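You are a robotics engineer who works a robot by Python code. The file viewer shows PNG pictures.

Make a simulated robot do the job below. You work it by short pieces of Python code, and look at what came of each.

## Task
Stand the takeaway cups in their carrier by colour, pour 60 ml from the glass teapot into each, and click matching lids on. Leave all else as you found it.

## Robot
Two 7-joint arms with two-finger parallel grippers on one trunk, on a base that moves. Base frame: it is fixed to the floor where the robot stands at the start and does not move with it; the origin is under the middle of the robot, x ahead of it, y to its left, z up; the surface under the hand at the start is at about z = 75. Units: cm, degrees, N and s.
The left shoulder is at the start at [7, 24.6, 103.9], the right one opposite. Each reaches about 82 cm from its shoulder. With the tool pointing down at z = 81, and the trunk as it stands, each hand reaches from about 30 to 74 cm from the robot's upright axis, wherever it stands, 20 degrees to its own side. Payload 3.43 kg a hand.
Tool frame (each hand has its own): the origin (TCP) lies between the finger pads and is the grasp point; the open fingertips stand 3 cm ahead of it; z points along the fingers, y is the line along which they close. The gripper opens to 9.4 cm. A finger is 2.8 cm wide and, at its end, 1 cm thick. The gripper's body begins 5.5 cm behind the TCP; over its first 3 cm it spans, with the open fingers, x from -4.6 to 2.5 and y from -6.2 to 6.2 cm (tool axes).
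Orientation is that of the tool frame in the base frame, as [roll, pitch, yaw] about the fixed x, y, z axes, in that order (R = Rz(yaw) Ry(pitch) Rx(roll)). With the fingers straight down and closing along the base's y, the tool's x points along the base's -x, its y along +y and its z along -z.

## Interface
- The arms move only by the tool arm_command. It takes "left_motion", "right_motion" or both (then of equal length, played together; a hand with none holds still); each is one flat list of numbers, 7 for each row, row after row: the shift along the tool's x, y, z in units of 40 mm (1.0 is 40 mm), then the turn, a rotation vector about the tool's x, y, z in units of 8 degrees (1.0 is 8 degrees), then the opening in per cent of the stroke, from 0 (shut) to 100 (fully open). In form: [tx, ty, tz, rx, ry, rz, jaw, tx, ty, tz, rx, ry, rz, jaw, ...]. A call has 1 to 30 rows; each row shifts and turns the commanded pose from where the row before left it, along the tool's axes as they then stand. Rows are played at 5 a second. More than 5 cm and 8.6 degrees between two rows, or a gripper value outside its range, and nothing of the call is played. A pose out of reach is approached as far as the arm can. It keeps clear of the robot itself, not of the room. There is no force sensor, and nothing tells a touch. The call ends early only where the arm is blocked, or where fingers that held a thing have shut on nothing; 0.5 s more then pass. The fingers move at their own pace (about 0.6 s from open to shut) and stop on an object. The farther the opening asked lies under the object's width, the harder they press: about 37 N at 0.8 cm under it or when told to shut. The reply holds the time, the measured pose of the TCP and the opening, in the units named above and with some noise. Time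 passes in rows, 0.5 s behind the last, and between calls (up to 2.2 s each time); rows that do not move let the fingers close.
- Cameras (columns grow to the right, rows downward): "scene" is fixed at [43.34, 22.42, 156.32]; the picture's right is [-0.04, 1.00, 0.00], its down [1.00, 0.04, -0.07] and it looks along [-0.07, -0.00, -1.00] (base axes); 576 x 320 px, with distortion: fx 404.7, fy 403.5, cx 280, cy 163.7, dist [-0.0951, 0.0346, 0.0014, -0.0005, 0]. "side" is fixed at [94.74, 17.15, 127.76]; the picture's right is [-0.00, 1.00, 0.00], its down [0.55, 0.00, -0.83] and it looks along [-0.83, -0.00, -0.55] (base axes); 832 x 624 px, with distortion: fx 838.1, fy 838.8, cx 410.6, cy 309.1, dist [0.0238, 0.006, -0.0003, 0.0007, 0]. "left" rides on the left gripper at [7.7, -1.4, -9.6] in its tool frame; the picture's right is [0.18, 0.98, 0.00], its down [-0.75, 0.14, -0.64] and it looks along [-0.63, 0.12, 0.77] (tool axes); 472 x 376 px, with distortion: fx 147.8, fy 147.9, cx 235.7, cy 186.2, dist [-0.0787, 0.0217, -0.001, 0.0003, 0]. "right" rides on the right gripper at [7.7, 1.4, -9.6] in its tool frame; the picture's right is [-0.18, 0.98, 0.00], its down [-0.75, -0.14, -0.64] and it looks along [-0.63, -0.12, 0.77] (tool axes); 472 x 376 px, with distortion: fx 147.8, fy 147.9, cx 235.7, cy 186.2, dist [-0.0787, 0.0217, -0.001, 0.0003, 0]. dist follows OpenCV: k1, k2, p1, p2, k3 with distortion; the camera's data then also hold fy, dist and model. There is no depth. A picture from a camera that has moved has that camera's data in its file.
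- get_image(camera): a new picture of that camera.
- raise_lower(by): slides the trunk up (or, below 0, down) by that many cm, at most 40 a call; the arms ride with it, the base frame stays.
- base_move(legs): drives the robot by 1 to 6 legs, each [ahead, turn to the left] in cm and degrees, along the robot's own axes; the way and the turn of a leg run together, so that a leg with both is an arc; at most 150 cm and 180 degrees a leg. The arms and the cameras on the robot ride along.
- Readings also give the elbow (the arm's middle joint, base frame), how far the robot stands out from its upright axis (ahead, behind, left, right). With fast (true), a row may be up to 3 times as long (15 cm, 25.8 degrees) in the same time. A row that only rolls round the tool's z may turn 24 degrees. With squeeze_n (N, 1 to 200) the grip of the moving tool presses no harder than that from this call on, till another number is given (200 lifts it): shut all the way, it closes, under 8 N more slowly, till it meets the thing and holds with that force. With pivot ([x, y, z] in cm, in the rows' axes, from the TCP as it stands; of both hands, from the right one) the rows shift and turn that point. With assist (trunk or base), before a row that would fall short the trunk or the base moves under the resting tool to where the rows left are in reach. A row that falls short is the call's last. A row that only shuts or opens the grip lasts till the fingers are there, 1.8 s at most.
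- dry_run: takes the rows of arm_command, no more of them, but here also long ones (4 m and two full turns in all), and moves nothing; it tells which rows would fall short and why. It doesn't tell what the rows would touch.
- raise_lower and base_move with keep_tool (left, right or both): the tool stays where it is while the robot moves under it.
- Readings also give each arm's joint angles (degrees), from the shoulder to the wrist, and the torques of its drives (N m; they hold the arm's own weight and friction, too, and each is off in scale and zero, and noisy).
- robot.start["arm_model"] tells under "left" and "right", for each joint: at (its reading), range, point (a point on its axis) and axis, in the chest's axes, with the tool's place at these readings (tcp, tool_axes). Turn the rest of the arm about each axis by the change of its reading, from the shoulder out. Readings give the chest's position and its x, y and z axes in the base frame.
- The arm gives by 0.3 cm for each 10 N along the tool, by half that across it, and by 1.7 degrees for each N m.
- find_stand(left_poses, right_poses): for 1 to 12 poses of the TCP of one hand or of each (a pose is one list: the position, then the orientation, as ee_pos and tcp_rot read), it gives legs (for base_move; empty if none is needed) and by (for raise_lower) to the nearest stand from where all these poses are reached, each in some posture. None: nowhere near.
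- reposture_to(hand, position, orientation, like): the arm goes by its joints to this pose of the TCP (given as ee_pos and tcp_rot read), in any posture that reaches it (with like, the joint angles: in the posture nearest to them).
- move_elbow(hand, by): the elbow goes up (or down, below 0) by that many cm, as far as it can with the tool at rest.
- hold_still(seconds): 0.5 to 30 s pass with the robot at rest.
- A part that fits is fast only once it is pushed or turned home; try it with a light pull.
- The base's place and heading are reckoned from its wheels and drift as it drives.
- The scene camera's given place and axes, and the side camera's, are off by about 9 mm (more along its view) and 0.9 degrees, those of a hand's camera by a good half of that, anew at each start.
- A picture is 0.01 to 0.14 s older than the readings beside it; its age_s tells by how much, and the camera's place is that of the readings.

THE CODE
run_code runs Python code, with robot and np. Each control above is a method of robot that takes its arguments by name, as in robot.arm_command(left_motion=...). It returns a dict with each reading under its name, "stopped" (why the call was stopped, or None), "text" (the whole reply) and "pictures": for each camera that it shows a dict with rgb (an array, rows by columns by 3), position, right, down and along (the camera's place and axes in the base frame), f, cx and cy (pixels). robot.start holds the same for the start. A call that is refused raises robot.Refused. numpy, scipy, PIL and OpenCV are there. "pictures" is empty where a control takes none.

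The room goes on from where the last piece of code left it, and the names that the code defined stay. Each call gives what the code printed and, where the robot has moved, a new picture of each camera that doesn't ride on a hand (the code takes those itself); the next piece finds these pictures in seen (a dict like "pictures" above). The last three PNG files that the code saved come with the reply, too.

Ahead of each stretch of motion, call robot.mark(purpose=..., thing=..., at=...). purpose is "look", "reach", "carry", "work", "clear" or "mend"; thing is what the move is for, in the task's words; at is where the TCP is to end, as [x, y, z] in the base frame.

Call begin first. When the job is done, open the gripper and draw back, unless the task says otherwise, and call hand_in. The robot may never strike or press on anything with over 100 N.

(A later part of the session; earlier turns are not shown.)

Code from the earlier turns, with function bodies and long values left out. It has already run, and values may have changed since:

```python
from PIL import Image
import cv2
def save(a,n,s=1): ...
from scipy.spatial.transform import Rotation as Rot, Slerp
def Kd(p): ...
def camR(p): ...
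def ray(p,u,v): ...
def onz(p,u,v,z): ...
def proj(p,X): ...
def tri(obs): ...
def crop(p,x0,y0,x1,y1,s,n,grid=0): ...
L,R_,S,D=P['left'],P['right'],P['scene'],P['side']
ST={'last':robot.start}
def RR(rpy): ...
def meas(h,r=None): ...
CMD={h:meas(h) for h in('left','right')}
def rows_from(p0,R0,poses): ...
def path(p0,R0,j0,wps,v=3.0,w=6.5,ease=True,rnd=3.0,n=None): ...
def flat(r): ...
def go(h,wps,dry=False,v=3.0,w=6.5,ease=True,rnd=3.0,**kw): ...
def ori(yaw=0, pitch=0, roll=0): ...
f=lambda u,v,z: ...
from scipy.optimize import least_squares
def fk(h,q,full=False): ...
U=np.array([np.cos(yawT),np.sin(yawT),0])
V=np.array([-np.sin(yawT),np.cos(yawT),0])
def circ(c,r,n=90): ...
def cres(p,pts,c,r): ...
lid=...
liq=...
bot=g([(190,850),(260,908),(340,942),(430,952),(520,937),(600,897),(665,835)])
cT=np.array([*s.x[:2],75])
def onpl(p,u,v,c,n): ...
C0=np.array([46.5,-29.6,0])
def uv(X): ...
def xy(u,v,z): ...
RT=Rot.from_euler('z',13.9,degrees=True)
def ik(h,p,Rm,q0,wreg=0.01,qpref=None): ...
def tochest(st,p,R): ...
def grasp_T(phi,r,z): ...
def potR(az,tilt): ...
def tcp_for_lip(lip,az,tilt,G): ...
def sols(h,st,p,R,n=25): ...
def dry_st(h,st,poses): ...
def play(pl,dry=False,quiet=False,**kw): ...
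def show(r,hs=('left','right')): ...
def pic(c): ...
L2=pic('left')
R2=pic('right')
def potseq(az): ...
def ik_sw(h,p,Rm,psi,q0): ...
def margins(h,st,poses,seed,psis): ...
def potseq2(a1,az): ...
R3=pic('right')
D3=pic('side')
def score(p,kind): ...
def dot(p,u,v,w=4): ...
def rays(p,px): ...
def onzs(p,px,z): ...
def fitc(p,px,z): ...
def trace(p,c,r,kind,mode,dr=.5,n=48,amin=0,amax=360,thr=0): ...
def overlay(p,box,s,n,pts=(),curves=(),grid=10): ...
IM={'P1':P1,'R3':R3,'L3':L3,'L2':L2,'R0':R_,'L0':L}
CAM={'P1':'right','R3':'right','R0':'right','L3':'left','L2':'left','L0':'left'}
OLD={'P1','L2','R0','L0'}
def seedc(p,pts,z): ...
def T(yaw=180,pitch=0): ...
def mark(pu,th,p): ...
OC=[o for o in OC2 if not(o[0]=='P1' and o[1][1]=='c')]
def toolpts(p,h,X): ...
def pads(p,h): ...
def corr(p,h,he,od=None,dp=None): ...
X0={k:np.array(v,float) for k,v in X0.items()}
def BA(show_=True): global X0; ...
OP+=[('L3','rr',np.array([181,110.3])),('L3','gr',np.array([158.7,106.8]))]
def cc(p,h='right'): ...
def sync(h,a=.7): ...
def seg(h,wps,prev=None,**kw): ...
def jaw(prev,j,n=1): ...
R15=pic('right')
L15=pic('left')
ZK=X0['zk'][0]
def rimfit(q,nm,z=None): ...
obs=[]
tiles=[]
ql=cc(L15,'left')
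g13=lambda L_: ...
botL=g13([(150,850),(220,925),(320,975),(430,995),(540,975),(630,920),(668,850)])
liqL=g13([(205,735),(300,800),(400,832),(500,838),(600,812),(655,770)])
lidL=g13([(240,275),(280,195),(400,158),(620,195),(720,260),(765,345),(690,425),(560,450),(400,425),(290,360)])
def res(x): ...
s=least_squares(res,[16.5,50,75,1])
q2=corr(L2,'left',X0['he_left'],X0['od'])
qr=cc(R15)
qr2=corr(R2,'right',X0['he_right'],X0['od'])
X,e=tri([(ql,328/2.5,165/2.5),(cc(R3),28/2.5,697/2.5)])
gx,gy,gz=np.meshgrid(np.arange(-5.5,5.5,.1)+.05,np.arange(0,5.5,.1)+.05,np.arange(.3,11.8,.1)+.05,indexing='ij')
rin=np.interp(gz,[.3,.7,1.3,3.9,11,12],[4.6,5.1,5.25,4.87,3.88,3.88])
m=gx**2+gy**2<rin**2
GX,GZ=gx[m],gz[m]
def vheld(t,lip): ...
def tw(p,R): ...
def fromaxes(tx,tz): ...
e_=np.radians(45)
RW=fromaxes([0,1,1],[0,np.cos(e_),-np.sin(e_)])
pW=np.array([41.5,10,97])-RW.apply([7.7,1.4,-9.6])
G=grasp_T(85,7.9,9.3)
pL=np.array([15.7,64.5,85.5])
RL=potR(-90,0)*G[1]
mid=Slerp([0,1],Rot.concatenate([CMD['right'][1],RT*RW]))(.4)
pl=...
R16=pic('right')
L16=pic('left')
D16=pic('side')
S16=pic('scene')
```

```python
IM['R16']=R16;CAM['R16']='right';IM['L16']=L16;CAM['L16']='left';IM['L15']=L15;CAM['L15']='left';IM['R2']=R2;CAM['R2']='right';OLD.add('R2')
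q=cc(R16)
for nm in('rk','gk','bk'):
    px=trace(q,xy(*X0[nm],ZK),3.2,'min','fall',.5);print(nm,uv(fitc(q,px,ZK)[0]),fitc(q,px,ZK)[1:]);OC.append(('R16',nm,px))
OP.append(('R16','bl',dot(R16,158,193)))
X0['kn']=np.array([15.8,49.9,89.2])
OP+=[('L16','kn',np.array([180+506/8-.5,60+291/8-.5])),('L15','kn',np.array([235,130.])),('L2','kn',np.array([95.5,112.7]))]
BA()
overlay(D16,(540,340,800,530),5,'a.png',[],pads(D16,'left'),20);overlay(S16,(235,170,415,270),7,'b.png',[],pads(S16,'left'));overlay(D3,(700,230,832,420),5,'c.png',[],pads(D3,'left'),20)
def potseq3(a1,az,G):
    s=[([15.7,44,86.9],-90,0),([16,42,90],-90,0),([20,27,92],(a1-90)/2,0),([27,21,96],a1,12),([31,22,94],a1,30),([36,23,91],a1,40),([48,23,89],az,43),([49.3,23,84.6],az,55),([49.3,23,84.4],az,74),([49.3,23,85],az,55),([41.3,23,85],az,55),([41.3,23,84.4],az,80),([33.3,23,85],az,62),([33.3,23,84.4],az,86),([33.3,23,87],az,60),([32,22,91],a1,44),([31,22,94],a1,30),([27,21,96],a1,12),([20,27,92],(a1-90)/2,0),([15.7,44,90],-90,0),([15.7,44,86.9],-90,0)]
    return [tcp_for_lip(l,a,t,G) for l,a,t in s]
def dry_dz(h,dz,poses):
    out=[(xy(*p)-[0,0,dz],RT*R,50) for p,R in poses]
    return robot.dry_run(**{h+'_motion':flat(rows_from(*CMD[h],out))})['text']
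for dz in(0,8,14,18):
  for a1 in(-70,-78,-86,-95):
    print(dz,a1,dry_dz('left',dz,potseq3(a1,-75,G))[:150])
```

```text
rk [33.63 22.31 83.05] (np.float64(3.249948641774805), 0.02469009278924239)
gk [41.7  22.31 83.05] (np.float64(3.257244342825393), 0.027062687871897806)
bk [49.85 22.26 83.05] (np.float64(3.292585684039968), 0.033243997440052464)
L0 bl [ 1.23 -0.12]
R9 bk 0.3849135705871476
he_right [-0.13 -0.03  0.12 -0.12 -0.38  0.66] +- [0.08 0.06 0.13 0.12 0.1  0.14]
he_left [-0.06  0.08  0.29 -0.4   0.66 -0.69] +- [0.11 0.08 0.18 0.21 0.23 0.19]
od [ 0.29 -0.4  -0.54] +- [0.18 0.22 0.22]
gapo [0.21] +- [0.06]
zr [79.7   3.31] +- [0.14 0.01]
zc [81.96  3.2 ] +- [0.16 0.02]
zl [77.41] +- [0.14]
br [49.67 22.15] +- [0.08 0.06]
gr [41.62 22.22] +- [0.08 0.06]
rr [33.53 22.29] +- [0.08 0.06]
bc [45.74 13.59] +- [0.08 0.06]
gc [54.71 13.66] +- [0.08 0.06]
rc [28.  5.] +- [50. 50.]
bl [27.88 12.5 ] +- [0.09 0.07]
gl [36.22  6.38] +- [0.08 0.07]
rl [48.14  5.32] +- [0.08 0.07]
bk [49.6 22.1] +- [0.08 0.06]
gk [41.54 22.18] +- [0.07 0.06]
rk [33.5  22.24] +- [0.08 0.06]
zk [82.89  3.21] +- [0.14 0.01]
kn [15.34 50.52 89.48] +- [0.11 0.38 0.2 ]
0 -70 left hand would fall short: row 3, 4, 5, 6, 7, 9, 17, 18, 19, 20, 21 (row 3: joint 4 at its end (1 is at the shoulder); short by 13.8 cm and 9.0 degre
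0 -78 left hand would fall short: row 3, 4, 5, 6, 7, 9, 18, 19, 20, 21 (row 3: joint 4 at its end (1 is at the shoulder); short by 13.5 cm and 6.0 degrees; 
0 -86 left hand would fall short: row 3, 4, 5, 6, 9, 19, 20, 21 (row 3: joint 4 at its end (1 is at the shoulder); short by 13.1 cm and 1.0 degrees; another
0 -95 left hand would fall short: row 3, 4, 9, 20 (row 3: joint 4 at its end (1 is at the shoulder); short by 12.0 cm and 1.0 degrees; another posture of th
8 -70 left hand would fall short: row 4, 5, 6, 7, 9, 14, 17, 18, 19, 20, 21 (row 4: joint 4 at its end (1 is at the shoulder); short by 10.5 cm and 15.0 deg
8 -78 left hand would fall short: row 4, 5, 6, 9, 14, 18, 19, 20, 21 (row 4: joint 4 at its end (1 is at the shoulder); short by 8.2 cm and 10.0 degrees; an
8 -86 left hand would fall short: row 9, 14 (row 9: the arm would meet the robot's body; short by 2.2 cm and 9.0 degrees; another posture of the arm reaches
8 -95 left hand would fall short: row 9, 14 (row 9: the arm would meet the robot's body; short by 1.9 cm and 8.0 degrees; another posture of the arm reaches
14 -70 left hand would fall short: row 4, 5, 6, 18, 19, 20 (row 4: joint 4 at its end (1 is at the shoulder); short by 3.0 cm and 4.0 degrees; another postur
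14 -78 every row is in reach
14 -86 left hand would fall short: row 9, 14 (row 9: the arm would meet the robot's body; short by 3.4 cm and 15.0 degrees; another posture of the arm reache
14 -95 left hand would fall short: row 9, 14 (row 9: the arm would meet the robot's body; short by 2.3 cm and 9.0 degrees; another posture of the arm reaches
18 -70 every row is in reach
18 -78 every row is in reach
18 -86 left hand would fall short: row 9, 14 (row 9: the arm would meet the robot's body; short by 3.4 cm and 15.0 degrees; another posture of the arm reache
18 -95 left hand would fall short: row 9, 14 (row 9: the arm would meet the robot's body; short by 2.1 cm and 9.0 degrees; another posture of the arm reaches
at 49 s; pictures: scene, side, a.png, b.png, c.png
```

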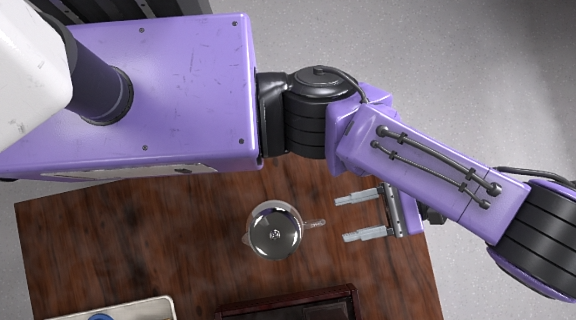

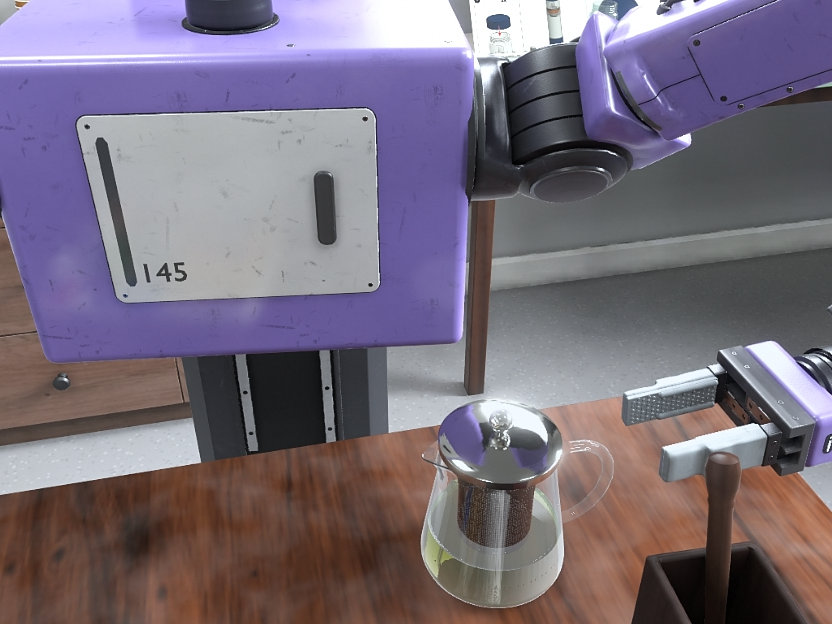

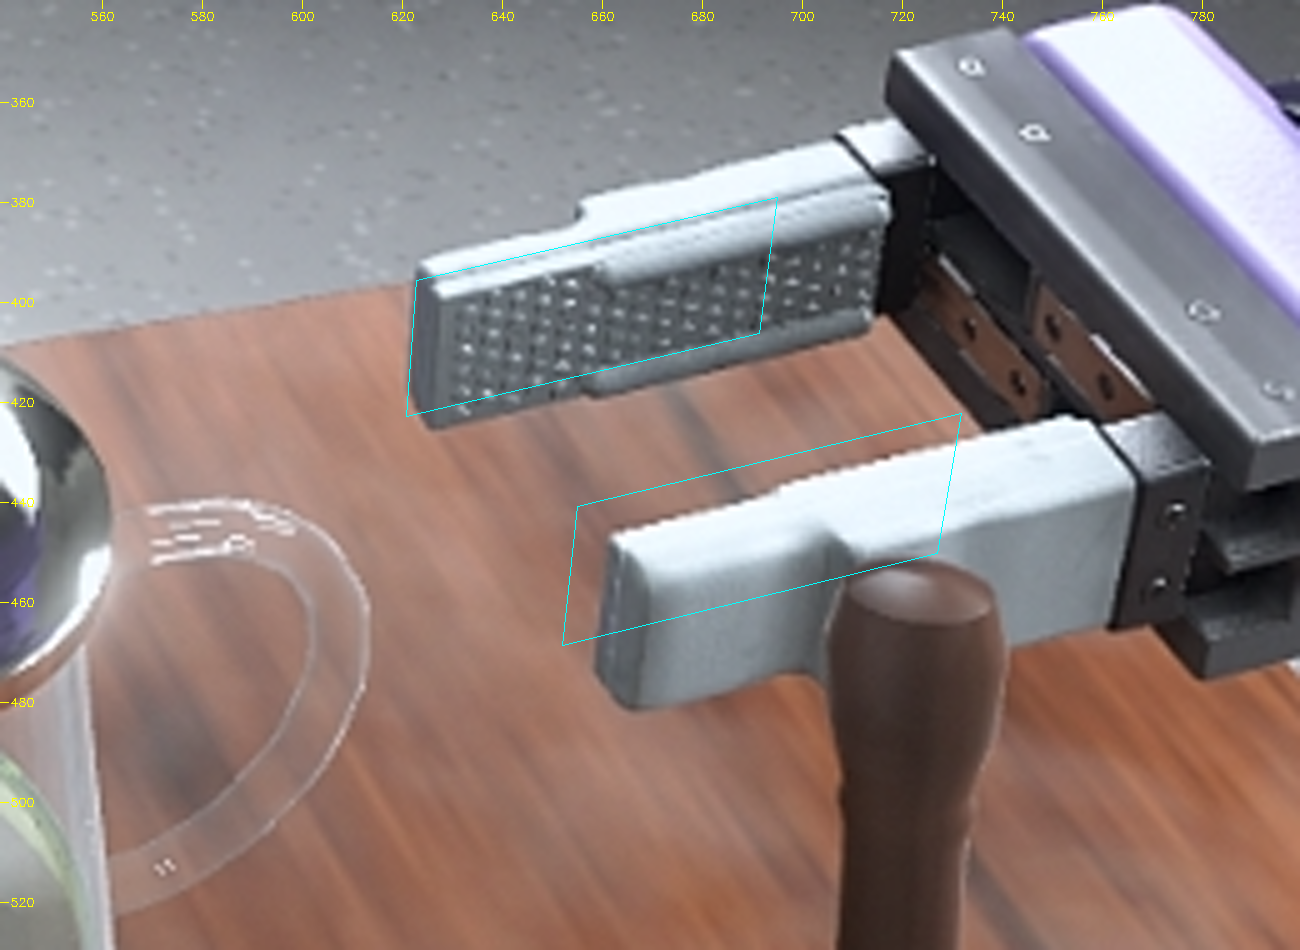

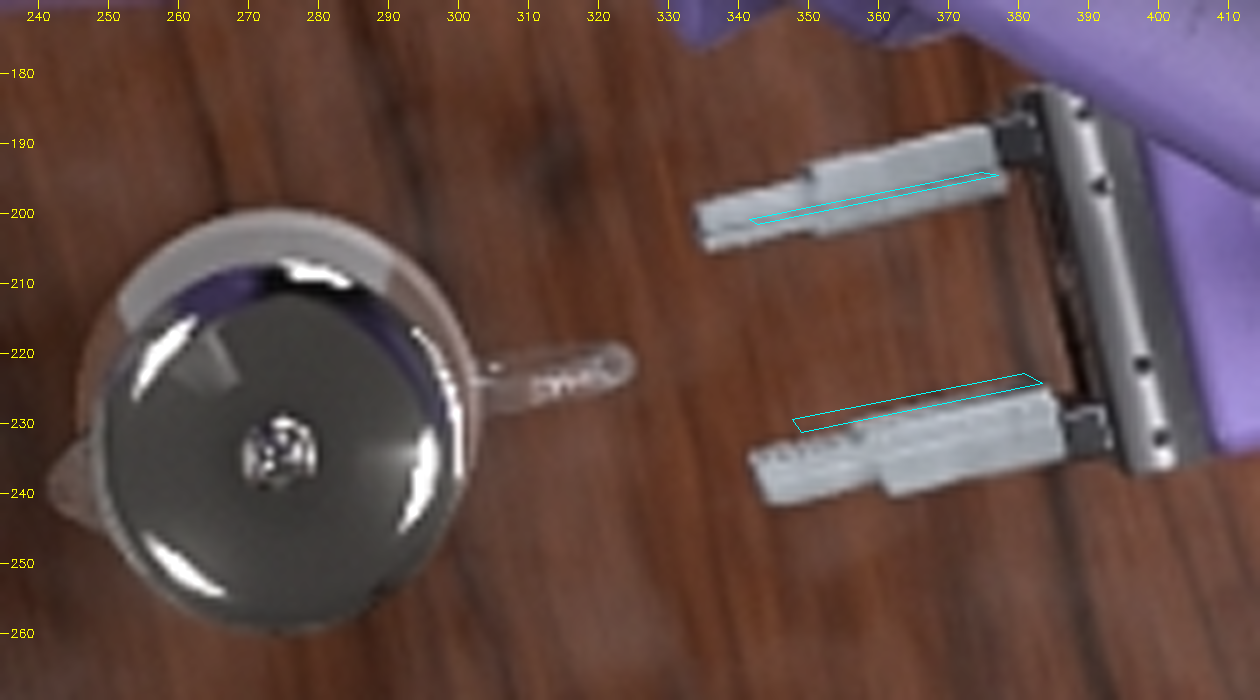

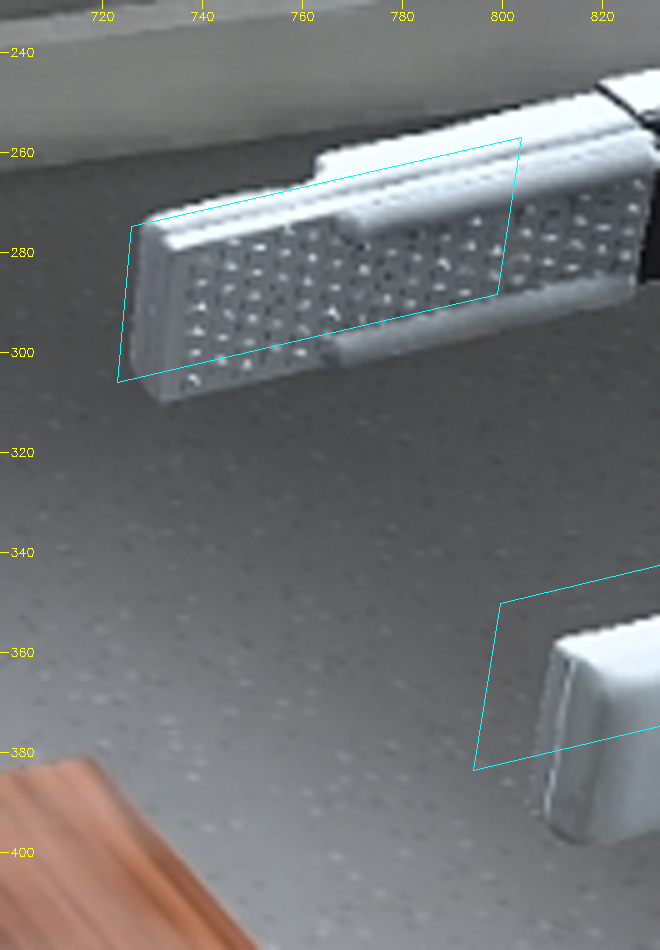

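```python
ZK=X0['zk'][0]
def tip(p,s_,x_): return toolpts(p,'left',[x_,s_*(p['gap']['left']/2+.17),3])[0]
print([uv(tip(D16,s_,1.35)) for s_ in(-1,1)])
sN=1 if uv(tip(D16,1,1.35))[0]<uv(tip(D16,-1,1.35))[0] else -1
PD=[(tip(D16,sN,1.35),(627.5,398.5)),(tip(D16,sN,-1.35),(625.5,425.3)),(tip(D16,-sN,1.35),(661,446.5)),(tip(D16,-sN,-1.35),(658.4,474.5)),(tip(D3,sN,1.35),(733.5,279.5)),(tip(D3,sN,-1.35),(731,310)),(tip(D3,-sN,1.35),(810,357.5))]
PS=[(tip(S16,sN,1.35),(335.3,205.5)),(tip(S16,-sN,-1.35),(341.3,234.2)),(tip(S16,-sN,1.35),(342.5,236))]
def cfix(p,x):
    q=dict(p);q['position']=np.array(p['position'])+x[:3];M=Rot.from_rotvec(np.radians(x[3:])).as_matrix()@camR(p);q['right'],q['down'],q['along']=M.T;return q
g10=lambda L_:[(230+(x+.5)/10-.5,190+(y+.5)/10-.5) for x,y in L_]
gD=lambda L_:[(390+(x+.5)/4-.5,370+(y+.5)/4-.5) for x,y in L_]
g8=lambda L_:[(180+(x+.5)/8-.5,60+(y+.5)/8-.5) for x,y in L_]
botS=g10([(158,375),(215,215),(330,122),(445,97),(600,142),(700,250),(738,385)])
lidS=g10([(183,470),(235,610),(340,688),(450,708),(600,660),(685,565),(716,440),(670,290),(490,175)])
liq16=g8([(215,835),(300,880),(480,914),(560,895),(612,858)])
ql=cc(L15,'left');ql2=cc(L16,'left')
hD=gD([(700,312),(740,305),(790,300),(835,315),(865,355),(872,400),(855,465),(815,520),(765,560),(700,588)])
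def res(x):
    d=cfix(D,x[:6]);sc=cfix(S,x[6:12]);u_,v_,zb,rb,zq,rq,zl,rl,zk=x[12:]
    o=[x[:3]/1.,x[3:6]/.8,x[6:9]/1.,x[9:12]/.8]
    o+=[(proj(d,X)[0]-px)/1. for X,px in PD]+[(proj(sc,X)[0]-px)/.6 for X,px in PS]
    k=xy(u_,v_,zk)
    o+=[(proj(d,k)[0]-(500,419.5))/1.2,(proj(sc,k)[0]-(274.4,234.3))/.6,(proj(ql2,k)[0]-(242.75,95.9))/.6,(proj(ql,k)[0]-(235,130))/.6]
    for cam,px,z,r_,sg in[(d,bot,zb,rb,.15),(d,liq,zq,rq,.1),(d,lid,zl,rl,.15),(sc,botS,zb+.5,rb+.05,.15),(sc,lidS,zl,rl,.15),(ql,botL,zb,rb,.25),(ql,liqL,zq,rq,.2),(ql2,liq16,zq,rq,.2)]:
        o.append(np.array(cres(cam,px,xy(u_,v_,z),r_))/sg)
    return np.concatenate(o)
s=least_squares(res,np.r_[np.zeros(12),15.5,50,75.6,5.6,79,5,87.3,4.5,89.4]);print(s.x,np.abs(s.fun).max(),np.sqrt(np.mean(s.fun**2)))
XD,XS=s.x[:6],s.x[6:12];dq,sq=cfix(D,XD),cfix(S,XS);cT=xy(s.x[12],s.x[13],75)
print('handle end',uv(onz(sq,322.3,221.7,82.3))-uv(cT),'spout',uv(tri([(sq,241,239),(dq,*gD([(127,345)])[0])])[0])-uv(cT))
print('handle',[(uv(onpl(dq,*p,cT,U))-uv(cT))[1:].round(2).tolist() for p in hD])
print('spout',[(uv(onpl(dq,*p,cT,U))-uv(cT))[1:].round(2).tolist() for p in gD([(127,345),(190,440)])])
for px,r_ in zip(g8([(452,615),(423,815),(380,1000)]),(4.6,8.2,5.6)): print(uv(onpl(ql2,*px,cT+V*r_,V))-uv(cT))
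```

```text
[array([18.55, 61.47, 86.64]), array([13.01, 61.48, 86.64])]
[-0.47 -0.46  0.26 -0.08 -0.07 -0.08 -0.43  0.24 -0.1   0.77  0.41 -0.79 15.43 50.15 75.98  5.62 79.17  4.86 87.28  4.45 89.25] 2.702491471612992 0.8165401682566709
handle end [0.27 8.89 7.3 ] spout [-0.23 -5.68 11.66]
handle [[5.26, 10.23], [6.05, 10.23], [7.05, 10.14], [8.03, 9.55], [8.8, 8.36], [9.11, 7.12], [8.99, 5.41], [8.32, 4.07], [7.37, 3.19], [6.05, 2.74]]
spout [[-5.68, 11.87], [-4.49, 9.28]]
[-0.09  4.6  10.43]
[0.02 8.2  8.91]
[-0.22  5.6   2.47]
at 49 s; pictures: none, as the robot has not moved
```

```python
AZ0=-91.3;POT0=np.array([15.38,50.15,75.2])
G=grasp_T(85,9.45,8.5);LIP=np.array([5.68,0,11.6])
pg=POT0+potR(AZ0,0).apply(G[0]);Rg=potR(AZ0,0)*G[1];print(pg)
mark('reach','glass teapot',xy(*pg))
r=robot.raise_lower(by=18,keep_tool='both');ST['last']=r;show(r)
sync('left',1);sync('right',1)
assert np.linalg.norm(uv(CMD['left'][0])-pL)<1
go('left',[(*tw(pg+[0,2.5,0],Rg),40),(*tw(pg,Rg),30)],v=1.6,rnd=1.2)
D17=pic('side');L17=pic('left');S17=pic('scene')
def sideq(p): return cfix(p,XD)
pm=toolpts(D17,'left',[[1.4,0,0],[1.4,0,3],[-1.4,0,3],[-1.4,0,0]])
overlay(sideq(D17),(480,380,720,560),5,'a.png',[],[pm],20);crop(L17,170,60,300,230,6,'b.png',10)
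for a1 in(-66,-70,-74,-78,-82): print(a1,dry_dz('left',0,potseq3(a1,-75,G))[:150])
```

```text
[15.59 59.6  83.7 ]
t 52.2 stopped None base [27.29, 3.13, 5.2] chest [27.4, 2.94, 121.76] {}
left [46.45, 36.83, 85.56] uv [15.91 64.5  85.56] [179.2, -85.0, -75.4] err [0.2  0.05 0.06] gap 5.2 
   q [96.5, 56.4, -12.1, 100.0, 74.1, -102.2, 22.6] tau [7.51, -1.52, -0.56, 1.22, -0.12, -0.67, -0.03] el [ 19.09  81.41 120.82]
right [82.91, -8.81, 84.63] uv [40.34 11.43 84.63] [179.9, -44.8, 104.0] err [ 0.21  0.15 -0.14] gap 6.66 
   q [75.6, 41.2, 71.3, 68.6, 125.5, 64.9, -117.6] tau [16.08, 1.81, 7.7, -0.44, 0.49, 0.27, 0.05] el [ 12.27  -9.45 115.02]
t 53.9 stopped None base [27.3, 3.13, 5.2] chest [27.39, 2.93, 121.76] {"left joints allow a turn about the tool's z of": [200.0, -150.0]}
left [47.35, 32.06, 83.78] uv [15.64 59.65 83.78] [178.6, -85.1, -75.8] err [0.03 0.06 0.08] gap 2.99 
   q [89.4, 52.9, -3.6, 102.0, 74.7, -94.9, 17.0] tau [7.6, -0.24, 0.16, 1.92, -0.14, -0.66, -0.06] el [ 20.56  79.91 118.46]
-66 left hand would fall short: row 5, 6, 17, 18, 19 (row 5: joint 4 at its end (1 is at the shoulder); short by 4.9 cm and 17.0 degrees; another posture 
-70 every row is in reach
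-74 every row is in reach
-78 every row is in reach
-82 every row is in reach
at 54 s; pictures: scene, side, a.png, b.png
```

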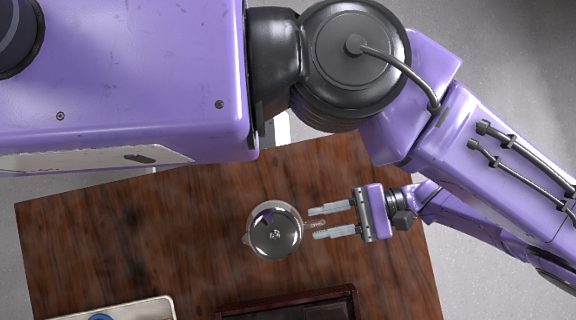

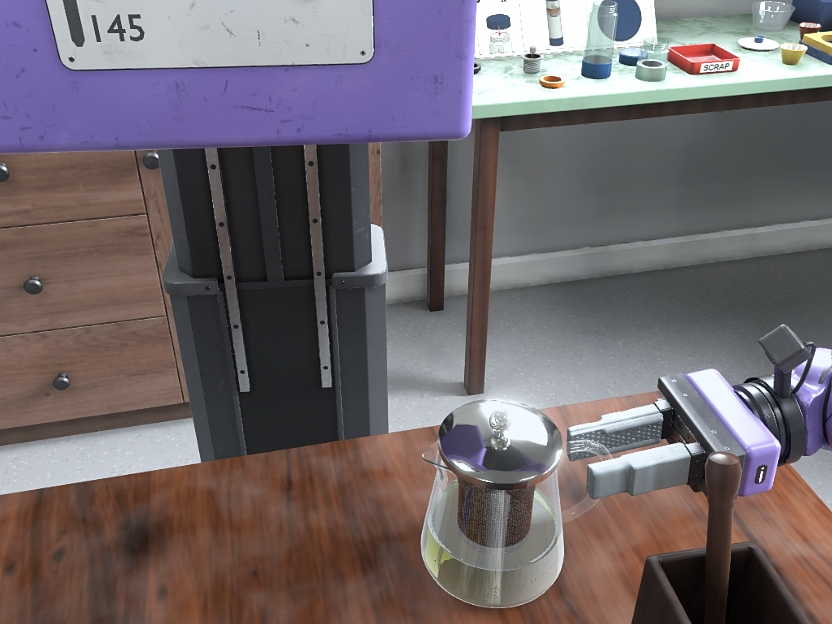

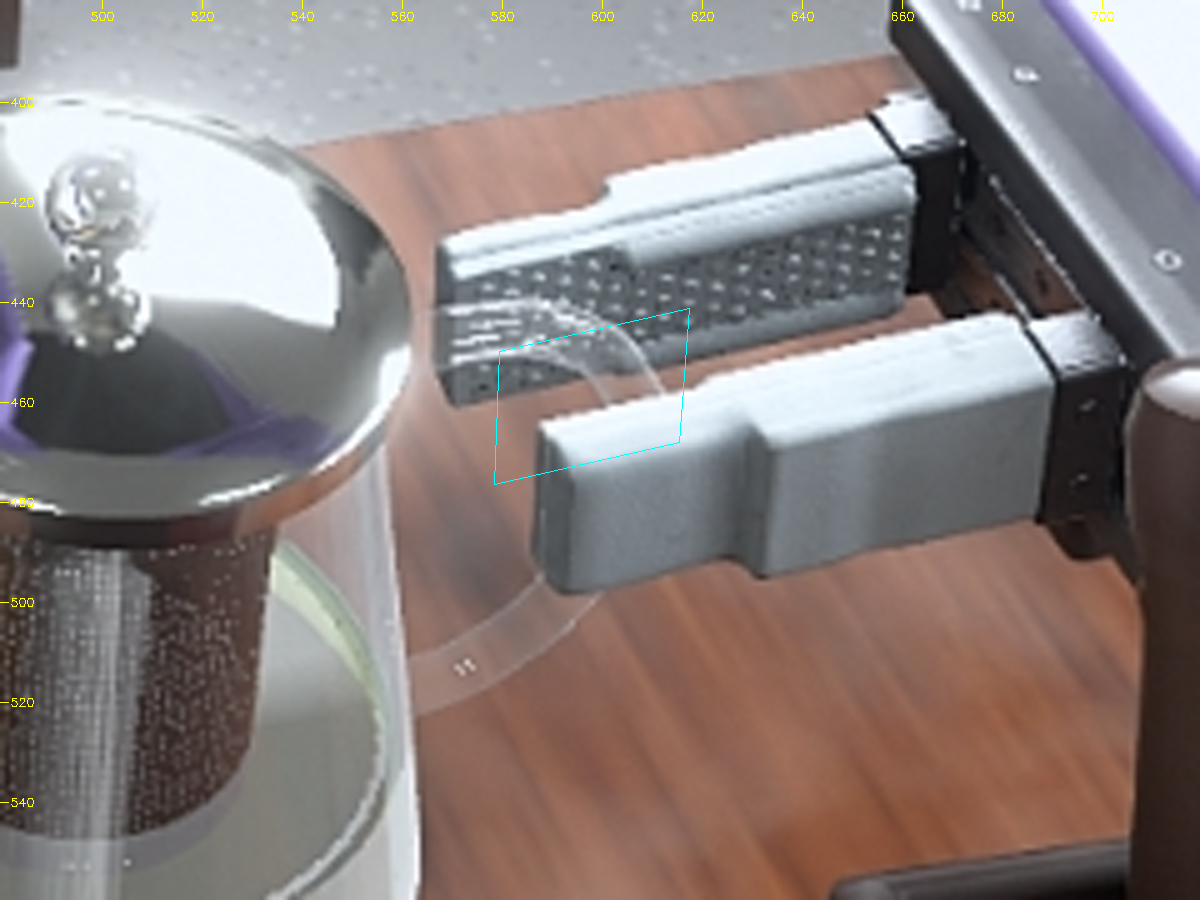

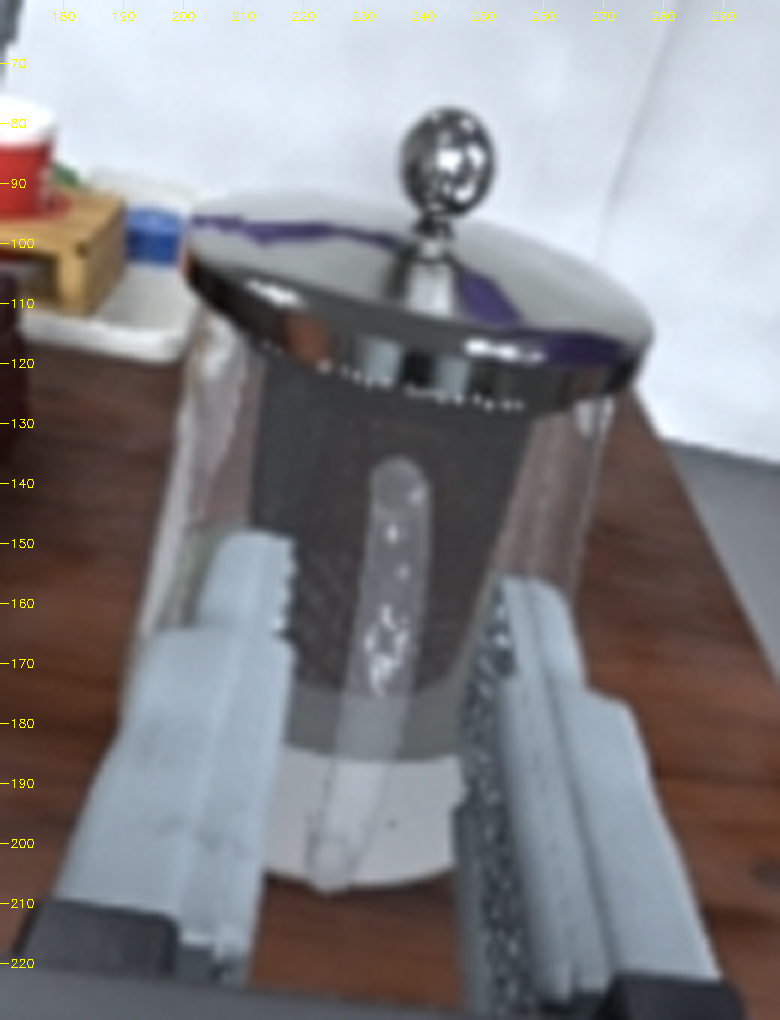

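```python
r0=play({'left':[(*CMD['left'],0)]},squeeze_n=200)
L18=pic('left');D18=pic('side');GRASP_CMD=CMD['left']
mark('carry','glass teapot',xy(*tcp_for_lip([48,23,89],-75,43,G)[0]))
r1=go('left',[(CMD['left'][0]+[0,0,2.2],None,0)],v=1.0)
L19=pic('left');D19=pic('side');S19=pic('scene')
Image.fromarray(np.hstack([crop(p,170,60,300,230,4,None,10) for p in(L18,L19)])).save('b.png')
Image.fromarray(np.hstack([crop(p,400,350,700,624,2,None,20) for p in(D18,D19)])).save('a.png')
```

```text
t 54.4 stopped None base [27.29, 3.13, 5.2] chest [27.39, 2.95, 121.76] {"left joints allow a turn about the tool's z of": [200.0, -150.0]}
left [47.35, 32.07, 83.81] uv [15.64 59.66 83.81] [178.2, -85.1, -75.4] err [0.03 0.07 0.11] gap 0.81 
   q [89.6, 52.9, -3.7, 102.1, 74.6, -94.9, 17.0] tau [8.87, -0.21, 0.21, 2.1, -0.17, -1.01, -0.03] el [ 20.56  79.91 118.46]
t 56.7 stopped None base [27.29, 3.13, 5.2] chest [27.33, 3.12, 121.92] {"left joints allow a turn about the tool's z of": [200.0, -150.0]}
left [47.3, 31.98, 85.84] uv [15.57 59.58 85.84] [-179.8, -84.6, -77.2] err [-0.02 -0.02 -0.06] gap 0.84 
   q [95.9, 52.4, -9.0, 106.4, 74.6, -94.2, 16.0] tau [8.39, -0.36, 1.14, 2.94, -0.61, -2.26, 0.05] el [ 20.89  79.6  120.61]
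at 57 s; pictures: scene, side, b.png, a.png
```

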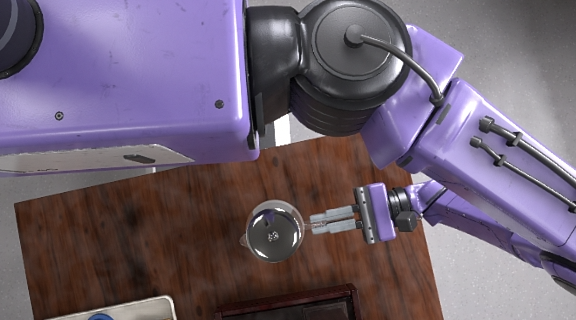

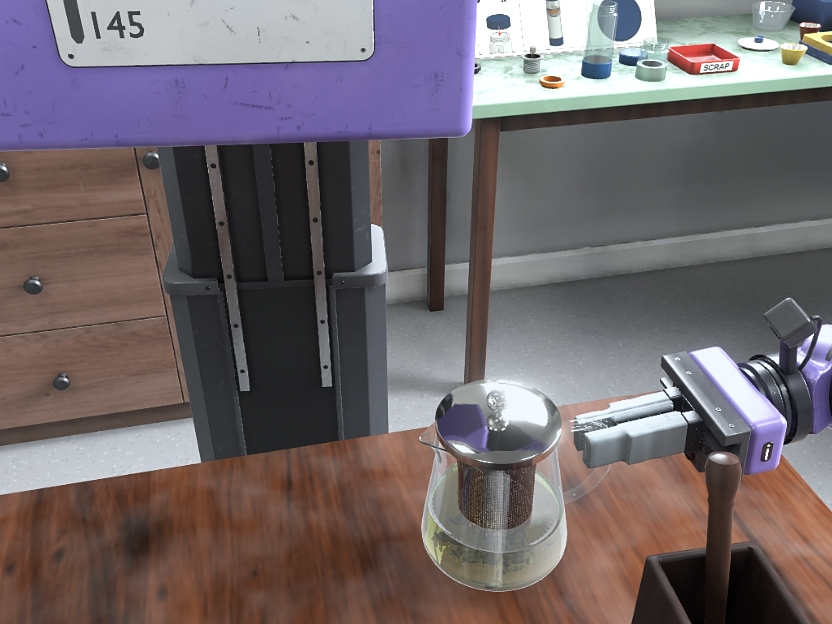

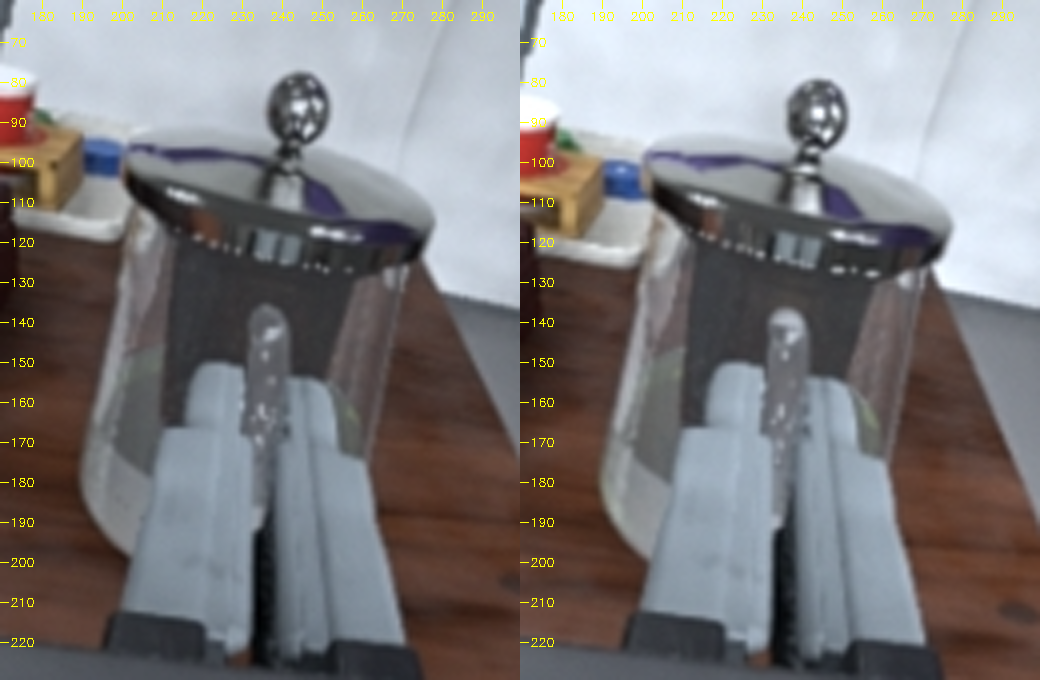

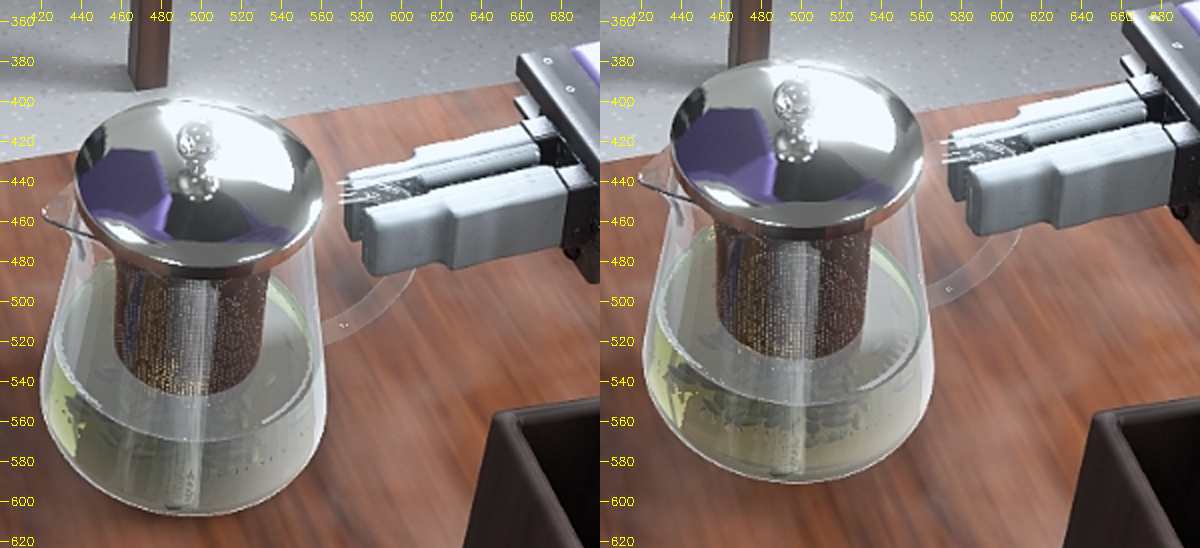

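```python
from scipy.interpolate import PchipInterpolator, CubicSpline
KN=np.array([0,0,14.05]);GC=np.array([-8.4,0,8.5])
def knobpx(p,guess):
    # template match against the picture at the grasp
    a=cv2.cvtColor(L18['rgb'][74:100,232:257].astype(np.uint8),cv2.COLOR_RGB2GRAY);b=cv2.cvtColor(p['rgb'][60:120,220:270].astype(np.uint8),cv2.COLOR_RGB2GRAY)
    up=lambda x:cv2.resize(x,None,fx=5,fy=5,interpolation=cv2.INTER_CUBIC)
    m=cv2.matchTemplate(up(b),up(a),cv2.TM_CCOEFF_NORMED);y,x=np.unravel_index(m.argmax(),m.shape);return np.array([x/5-12,y/5-14]),m.max()
print(knobpx(L19,None))
# true grasp from the measured pose at closing
pm_,Rm_=meas('left',r0);Rp0=potR(AZ0,0);G0=(Rp0.inv().apply(uv(pm_)-POT0-[.05,0,0]),Rp0.inv()*RT.inv()*Rm_)
def Gslip(sl):
    Rs=Rot.from_euler('y',-sl,degrees=True);return GC+Rs.apply(G0[0]-GC),Rs*G0[1]
def potpose(p,sl):
    Gs=Gslip(sl);t,R=p['tcp']['left'] if isinstance(p,dict) else p;Rp=R*Gs[1].inv();return t-Rp.apply(Gs[0]),Rp
for sl in(0,1,2):
    o,Rp=potpose(L19,sl);print(sl,proj(cc(L19,'left'),o+Rp.apply(KN))[0])
SL=1.1;G=Gslip(SL)
def potstate(p=None,sl=None):
    o,Rp=potpose(p or meas('left'),SL if sl is None else sl);e=(RT.inv()*Rp).as_matrix()
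    y=e[:,1];az=np.degrees(np.arctan2(y[1],y[0]))-90;return uv(o+Rp.apply(LIP)),az,np.degrees(np.arctan2(-e[2,0],e[2,2])),np.degrees(np.arcsin(y[2]))
print(potstate(),potstate(CMD['left']))
def potpath(keys,n,ramp=.22):
    l,az,t,_=potstate(CMD['left']);K=np.array([[*l,az,t]]+[list(k) for k in keys],float)
    d=np.r_[0,np.cumsum(np.sqrt((np.diff(K[:,:3],axis=0)**2).sum(1)+(.3*np.diff(K[:,3]))**2+(.35*np.diff(K[:,4]))**2))]
    sp=PchipInterpolator(d,K);x=(np.arange(n)+.5)/n;w=np.sin(np.pi/2*np.clip(np.minimum(x,1-x)/ramp,0,1))**1.5;s_=np.cumsum(w)/w.sum()*d[-1]
    return [(*tw(*tcp_for_lip(k[:3],k[3],k[4],G)),0) for k in sp(s_)]
PP=np.array([[r_*np.cos(a),r_*np.sin(a),z] for z,r_ in[(0,4.9),(.8,5.6),(2,5.5),(4,5.15),(6,4.85),(8,4.6),(10,4.35),(11.3,4.5),(12.2,4.45),(14.8,.7)] for a in np.linspace(0,2*np.pi,24,endpoint=False)]+[[5.68,0,11.6],[5.1,0,10.3],[5.3,.7,11.6],[5.3,-.7,11.6]])
def boxd(P_,lo,hi): return np.linalg.norm(np.maximum(0,np.maximum(np.array(lo)-P_,P_-np.array(hi))),axis=1).min()
RIMS=np.vstack([circ([*X0[k],ZK],3.1,48) for k in('rk','gk','bk')])
def clear(pl):
    out=[]
    for p,R,j in pl:
        o,Rp=potpose((p,R),SL);P_=np.array([uv(x) for x in o+Rp.apply(PP)]);H=np.array([uv(x) for x in p+R.apply([[0,0,-z] for z in(6,10,14,19,22)])]);cam=uv(p+R.apply([7.7,-1.4,-10.5]))
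        out.append([np.linalg.norm(P_[:,None]-RIMS[None],axis=2).min(),boxd(P_,[28,18,75],[55.5,26.4,79.8]),boxd(P_,[27,35.8,75],[80,65,81.3]),P_[:,2].min()-77,boxd(H,[30.5,50.5,75],[40,59.5,100]),np.linalg.norm(P_-[41.5,10,97],axis=1).min(),np.linalg.norm(cam-[41.5,10,97])])
    print('clear: rims, carrier, tea tray, tray rim, wrist-holder, pot-rcam, cam-cam',np.min(out,0))
sync('left',1)
pl=potpath([(16.3,40,91,-90,1),(20.5,27,93,-83,2),(27,21,96,-76,12),(31.5,21.7,94.5,-76,28),(38,22.7,91,-76,37),(49.35,23.1,86.5,-76,41)],30)
clear(pl);play({'left':pl},dry=True);print(np.abs(np.array(rows_from(*CMD['left'],pl))).max(0))
```

```text
(array([-0.4,  1.4]), np.float32(0.97387636))
0 [244.45  87.72]
1 [244.1   89.07]
2 [243.75  90.41]
(array([15.27, 44.32, 88.43]), np.float64(-91.10880260110537), np.float64(1.6029944285802944), np.float64(0.17072871308555873)) (array([15.19, 44.35, 88.59]), np.float64(-91.50684933036499), np.float64(1.2029600335086112), np.float64(0.15335489654422757))
clear: rims, carrier, tea tray, tray rim, wrist-holder, pot-rcam, cam-cam [ 1.94  2.24  0.17 -0.09  6.84 14.48 30.61]
30 every row is in reach
[0.46 0.52 0.59 0.27 0.72 0.04 0.  ]
at 57 s; pictures: scene, side
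```

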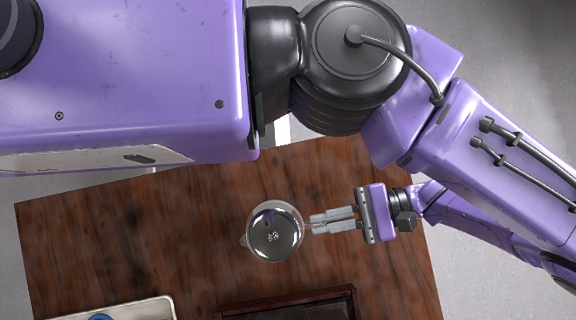

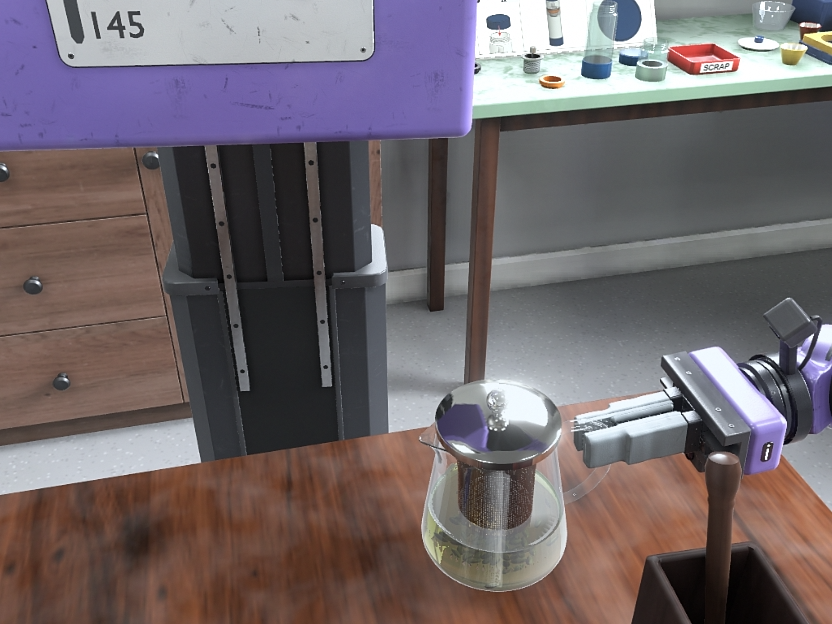

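```python
q=cc(R16);qr=cc(R15)
X,e=tri([(q,322/2.5,62/2.5),(qr,392/2.5,488/2.5)]);print(uv(X),e)
X,e=tri([(q,390/2.5,150/2.5),(qr,421/2.5,440/2.5)]);print(uv(X),e)
ln=lambda v,z:np.array([xy(u,v,z) for u in list(np.linspace(28,56,15))+list(np.linspace(56,28,15))])
def bright(p): p=dict(p);p['rgb']=(255*(p['rgb']/255.)**.5).astype(np.uint8);return p
overlay(bright(q),(100,0,472,120),3,'a.png',[],[ln(35.8,81.3)]);overlay(bright(cc(R3)),(0,0,240,240),4,'b.png',[],[ln(35.8,81.3)])
for az in(-76,-62):
  for t,z in[(40,89),(45,87),(50,85.5),(50,84.6),(55,84.5),(60,84.3),(70,84.2),(80,84.2)]:
    l=np.r_[X0['bk'],z]-1.0*potR(az,0).apply([1,0,0]);print(az,t,z,end=' ');clear([(*tw(*tcp_for_lip(l,az,t,G)),0)])
```

```text
[28.39 35.69 81.63] [0.03, 0.03]
[28.59 35.48 76.69] [0.13, 0.13]
-76 40 89 clear: rims, carrier, tea tray, tray rim, wrist-holder, pot-rcam, cam-cam [ 3.18  3.32  1.96  3.62  8.4  15.67 31.74]
-76 45 87 clear: rims, carrier, tea tray, tray rim, wrist-holder, pot-rcam, cam-cam [ 2.56  3.1   0.86  2.35  9.46 16.21 29.95]
-76 50 85.5 clear: rims, carrier, tea tray, tray rim, wrist-holder, pot-rcam, cam-cam [ 1.76  2.79  0.24  1.62 10.99 16.45 28.22]
-76 50 84.6 clear: rims, carrier, tea tray, tray rim, wrist-holder, pot-rcam, cam-cam [ 1.37  2.28  0.19  0.72 10.48 16.75 27.87]
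-76 55 84.5 clear: rims, carrier, tea tray, tray rim, wrist-holder, pot-rcam, cam-cam [ 1.51  2.68  0.16  1.37 12.9  16.38 26.59]
-76 60 84.3 clear: rims, carrier, tea tray, tray rim, wrist-holder, pot-rcam, cam-cam [ 1.43  3.    0.38  1.97 15.27 16.06 25.25]
-76 70 84.2 clear: rims, carrier, tea tray, tray rim, wrist-holder, pot-rcam, cam-cam [ 1.56  3.86  1.12  3.58 19.53 15.37 22.69]
-76 80 84.2 clear: rims, carrier, tea tray, tray rim, wrist-holder, pot-rcam, cam-cam [ 1.8   4.4   2.16  5.4  23.21 14.35 20.31]
-62 40 89 clear: rims, carrier, tea tray, tray rim, wrist-holder, pot-rcam, cam-cam [ 2.47  2.45  1.94  3.62  9.04 14.56 30.26]
-62 45 87 clear: rims, carrier, tea tray, tray rim, wrist-holder, pot-rcam, cam-cam [ 2.16  2.14  0.86  2.35 10.11 15.07 28.56]
-62 50 85.5 clear: rims, carrier, tea tray, tray rim, wrist-holder, pot-rcam, cam-cam [ 1.72  2.02  0.27  1.62 11.57 15.43 26.95]
-62 50 84.6 clear: rims, carrier, tea tray, tray rim, wrist-holder, pot-rcam, cam-cam [ 1.38  1.48  0.19  0.72 11.09 15.87 26.59]
-62 55 84.5 clear: rims, carrier, tea tray, tray rim, wrist-holder, pot-rcam, cam-cam [ 1.51  2.01  0.16  1.37 13.37 15.49 25.47]
-62 60 84.3 clear: rims, carrier, tea tray, tray rim, wrist-holder, pot-rcam, cam-cam [ 1.44  2.46  0.52  1.97 15.59 15.18 24.31]
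-62 70 84.2 clear: rims, carrier, tea tray, tray rim, wrist-holder, pot-rcam, cam-cam [ 1.57  3.5   1.35  3.58 19.73 14.29 22.23]
-62 80 84.2 clear: rims, carrier, tea tray, tray rim, wrist-holder, pot-rcam, cam-cam [ 1.8   4.4   2.67  5.4  23.31 13.41 20.43]
at 57 s; pictures: a.png, b.png
```

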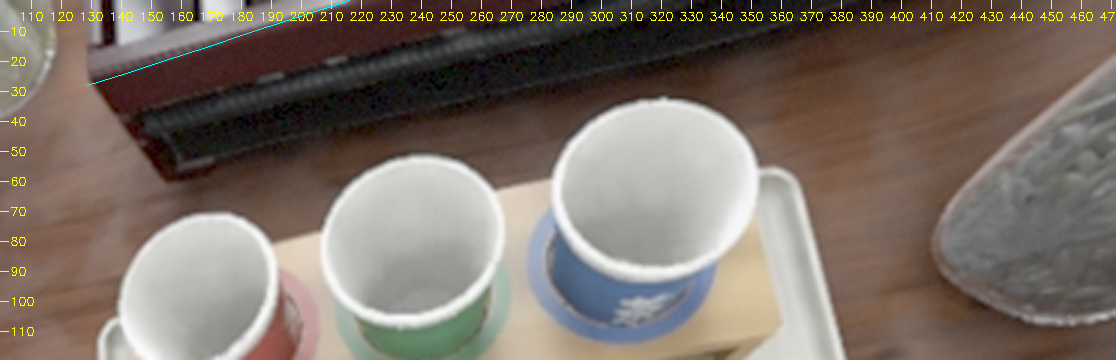

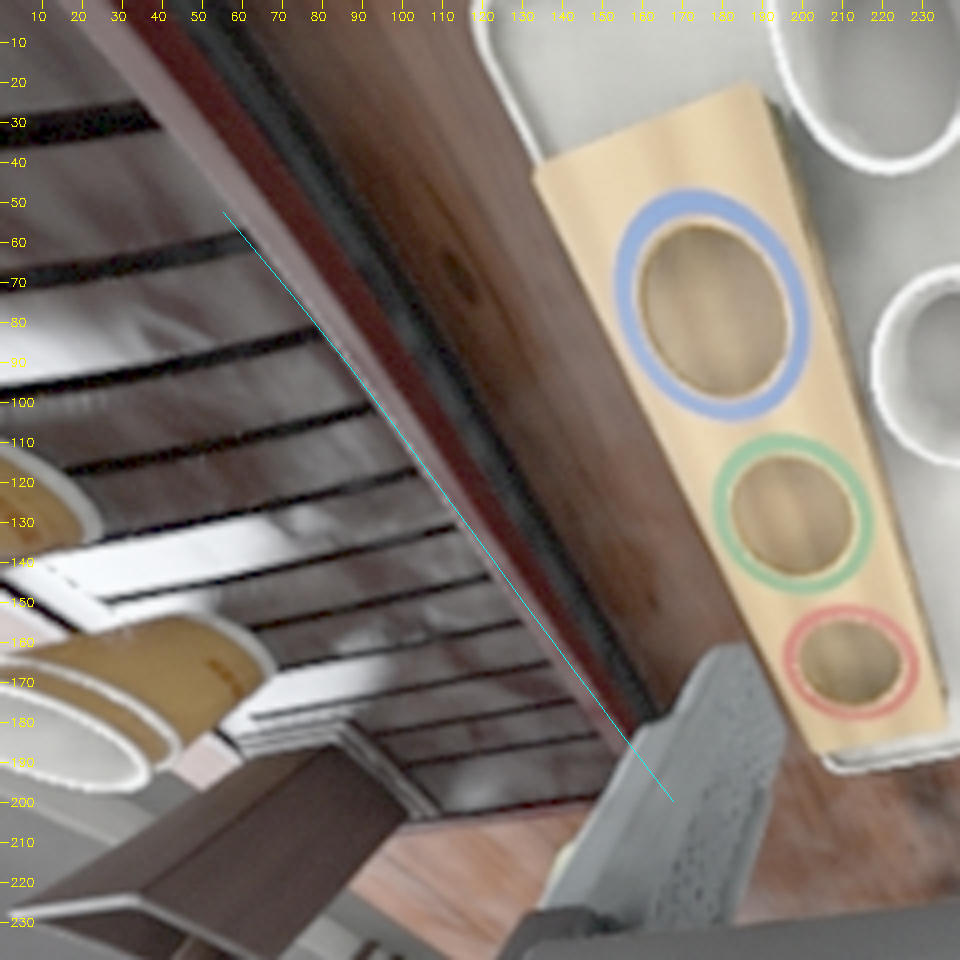

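```python
q=cc(R3);print([uv(onz(q,*p,81.6)) for p in[(30,7),(68,53),(118,125),(157,180)]])
prof=np.array([(0,0),(0,2),(0,3.5),(0,4.9),(.3,5.35),(.9,5.65),(2,5.55),(4,5.15),(6,4.85),(8,4.6),(10,4.35),(11.3,4.5),(12.2,4.45)])
pr=np.array([prof[i]+(prof[i+1]-prof[i])*f_ for i in range(len(prof)-1) for f_ in(0,.33,.67)])
PP=np.array([[r_*np.cos(a),r_*np.sin(a),z] for z,r_ in pr for a in np.linspace(0,2*np.pi,60,endpoint=False)]+[[5.68,0,11.6],[5.1,0,10.3],[5.3,.7,11.6],[5.3,-.7,11.6],[0,0,14.9]])
from scipy.spatial import cKDTree
RIMS=np.vstack([circ([*X0[k],ZK+.1],3.15,90) for k in('rk','gk','bk')]);KT=cKDTree(RIMS)
uvs=lambda X:np.c_[(X-C0)@U,(X-C0)@V,X[:,2]]
def clr(p,R):
    o,Rp=potpose((p,R),SL);P_=uvs(o+Rp.apply(PP));H=uvs(p+R.apply([[0,0,-z] for z in(6,10,14,19,22)]));cam=uv(p+R.apply([7.7,-1.4,-10.5]))
    Q=P_.copy();Q[:,1]+=(Q[:,0]-28)*.055
    return [KT.query(P_)[0].min(),boxd(P_,[28,18,75],[55.5,26.4,79.8]),boxd(Q,[27.3,35.6,75],[80,65,81.7]),P_[:,2].min()-75.3,boxd(H,[30.5,50.5,75],[40,59.5,100]),np.linalg.norm(P_-[41.5,10,97],axis=1).min(),np.linalg.norm(cam-[41.5,10,97])]
def clear(pl): print('clear: rims, carrier, tea tray, table, wrist-holder, pot-rcam, cam-cam',np.min([clr(p,R) for p,R,j in pl],0))
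def lipat(k,z,az,t,back=.8): return (*(np.r_[X0[k],z]-back*potR(az,0).apply([1,0,0])),az,t)
for az in(-55,-48,-42,-35):
  for t,z in[(42,87),(50,85.5),(55,85),(60,84.6),(70,84.2)]:
    l=lipat('bk',z,az,t);print(az,t,z,np.array(clr(*tw(*tcp_for_lip(l[:3],az,t,G)))))
```

```text
[array([58.69, 34.05, 81.6 ]), array([55.58, 34.05, 81.6 ]), array([46.46, 34.51, 81.6 ]), array([34.29, 34.58, 81.6 ])]
-55 42 87 [ 0.71  0.82  0.    3.52 10.17 14.72 28.1 ]
-55 50 85.5 [ 0.69  1.17  0.    3.19 12.87 14.88 26.05]
-55 55 85 [ 0.82  1.54  0.    3.49 14.82 14.73 24.9 ]
-55 60 84.6 [ 0.95  1.94  0.    3.94 16.64 14.5  23.79]
-55 70 84.2 [ 1.42  2.94  0.67  5.27 20.38 13.82 21.85]
-48 42 87 [ 0.1   0.01  0.16  3.52 11.79 14.07 27.15]
-48 50 85.5 [ 0.17  0.38  0.    3.19 14.28 14.22 25.23]
-48 55 85 [ 0.12  0.78  0.07  3.49 16.1  14.08 24.18]
-48 60 84.6 [ 0.21  1.21  0.31  3.94 17.75 13.88 23.19]
-48 70 84.2 [ 0.75  2.36  1.1   5.27 21.01 13.29 21.55]
-42 42 87 [ 0.23  0.    0.61  3.52 13.33 13.49 26.28]
-42 50 85.5 [ 0.24  0.    0.44  3.19 15.7  13.66 24.47]
-42 55 85 [ 0.23  0.06  0.58  3.49 17.36 13.54 23.52]
-42 60 84.6 [ 0.24  0.53  0.8   3.94 18.85 13.36 22.64]
-42 70 84.2 [ 0.17  1.81  1.58  5.27 21.7  12.85 21.26]
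-35 42 87 [ 0.05  0.    1.31  3.52 15.57 12.8  25.19]
-35 50 85.5 [ 0.28  0.    1.14  3.19 17.56 13.   23.53]
-35 55 85 [ 0.2   0.    1.28  3.49 19.03 12.91 22.7 ]
-35 60 84.6 [ 0.18  0.    1.51  3.94 20.27 12.77 21.95]
-35 70 84.2 [ 0.14  1.17  2.31  5.27 22.64 12.38 20.9 ]
at 57 s; pictures: none, as the robot has not moved
```

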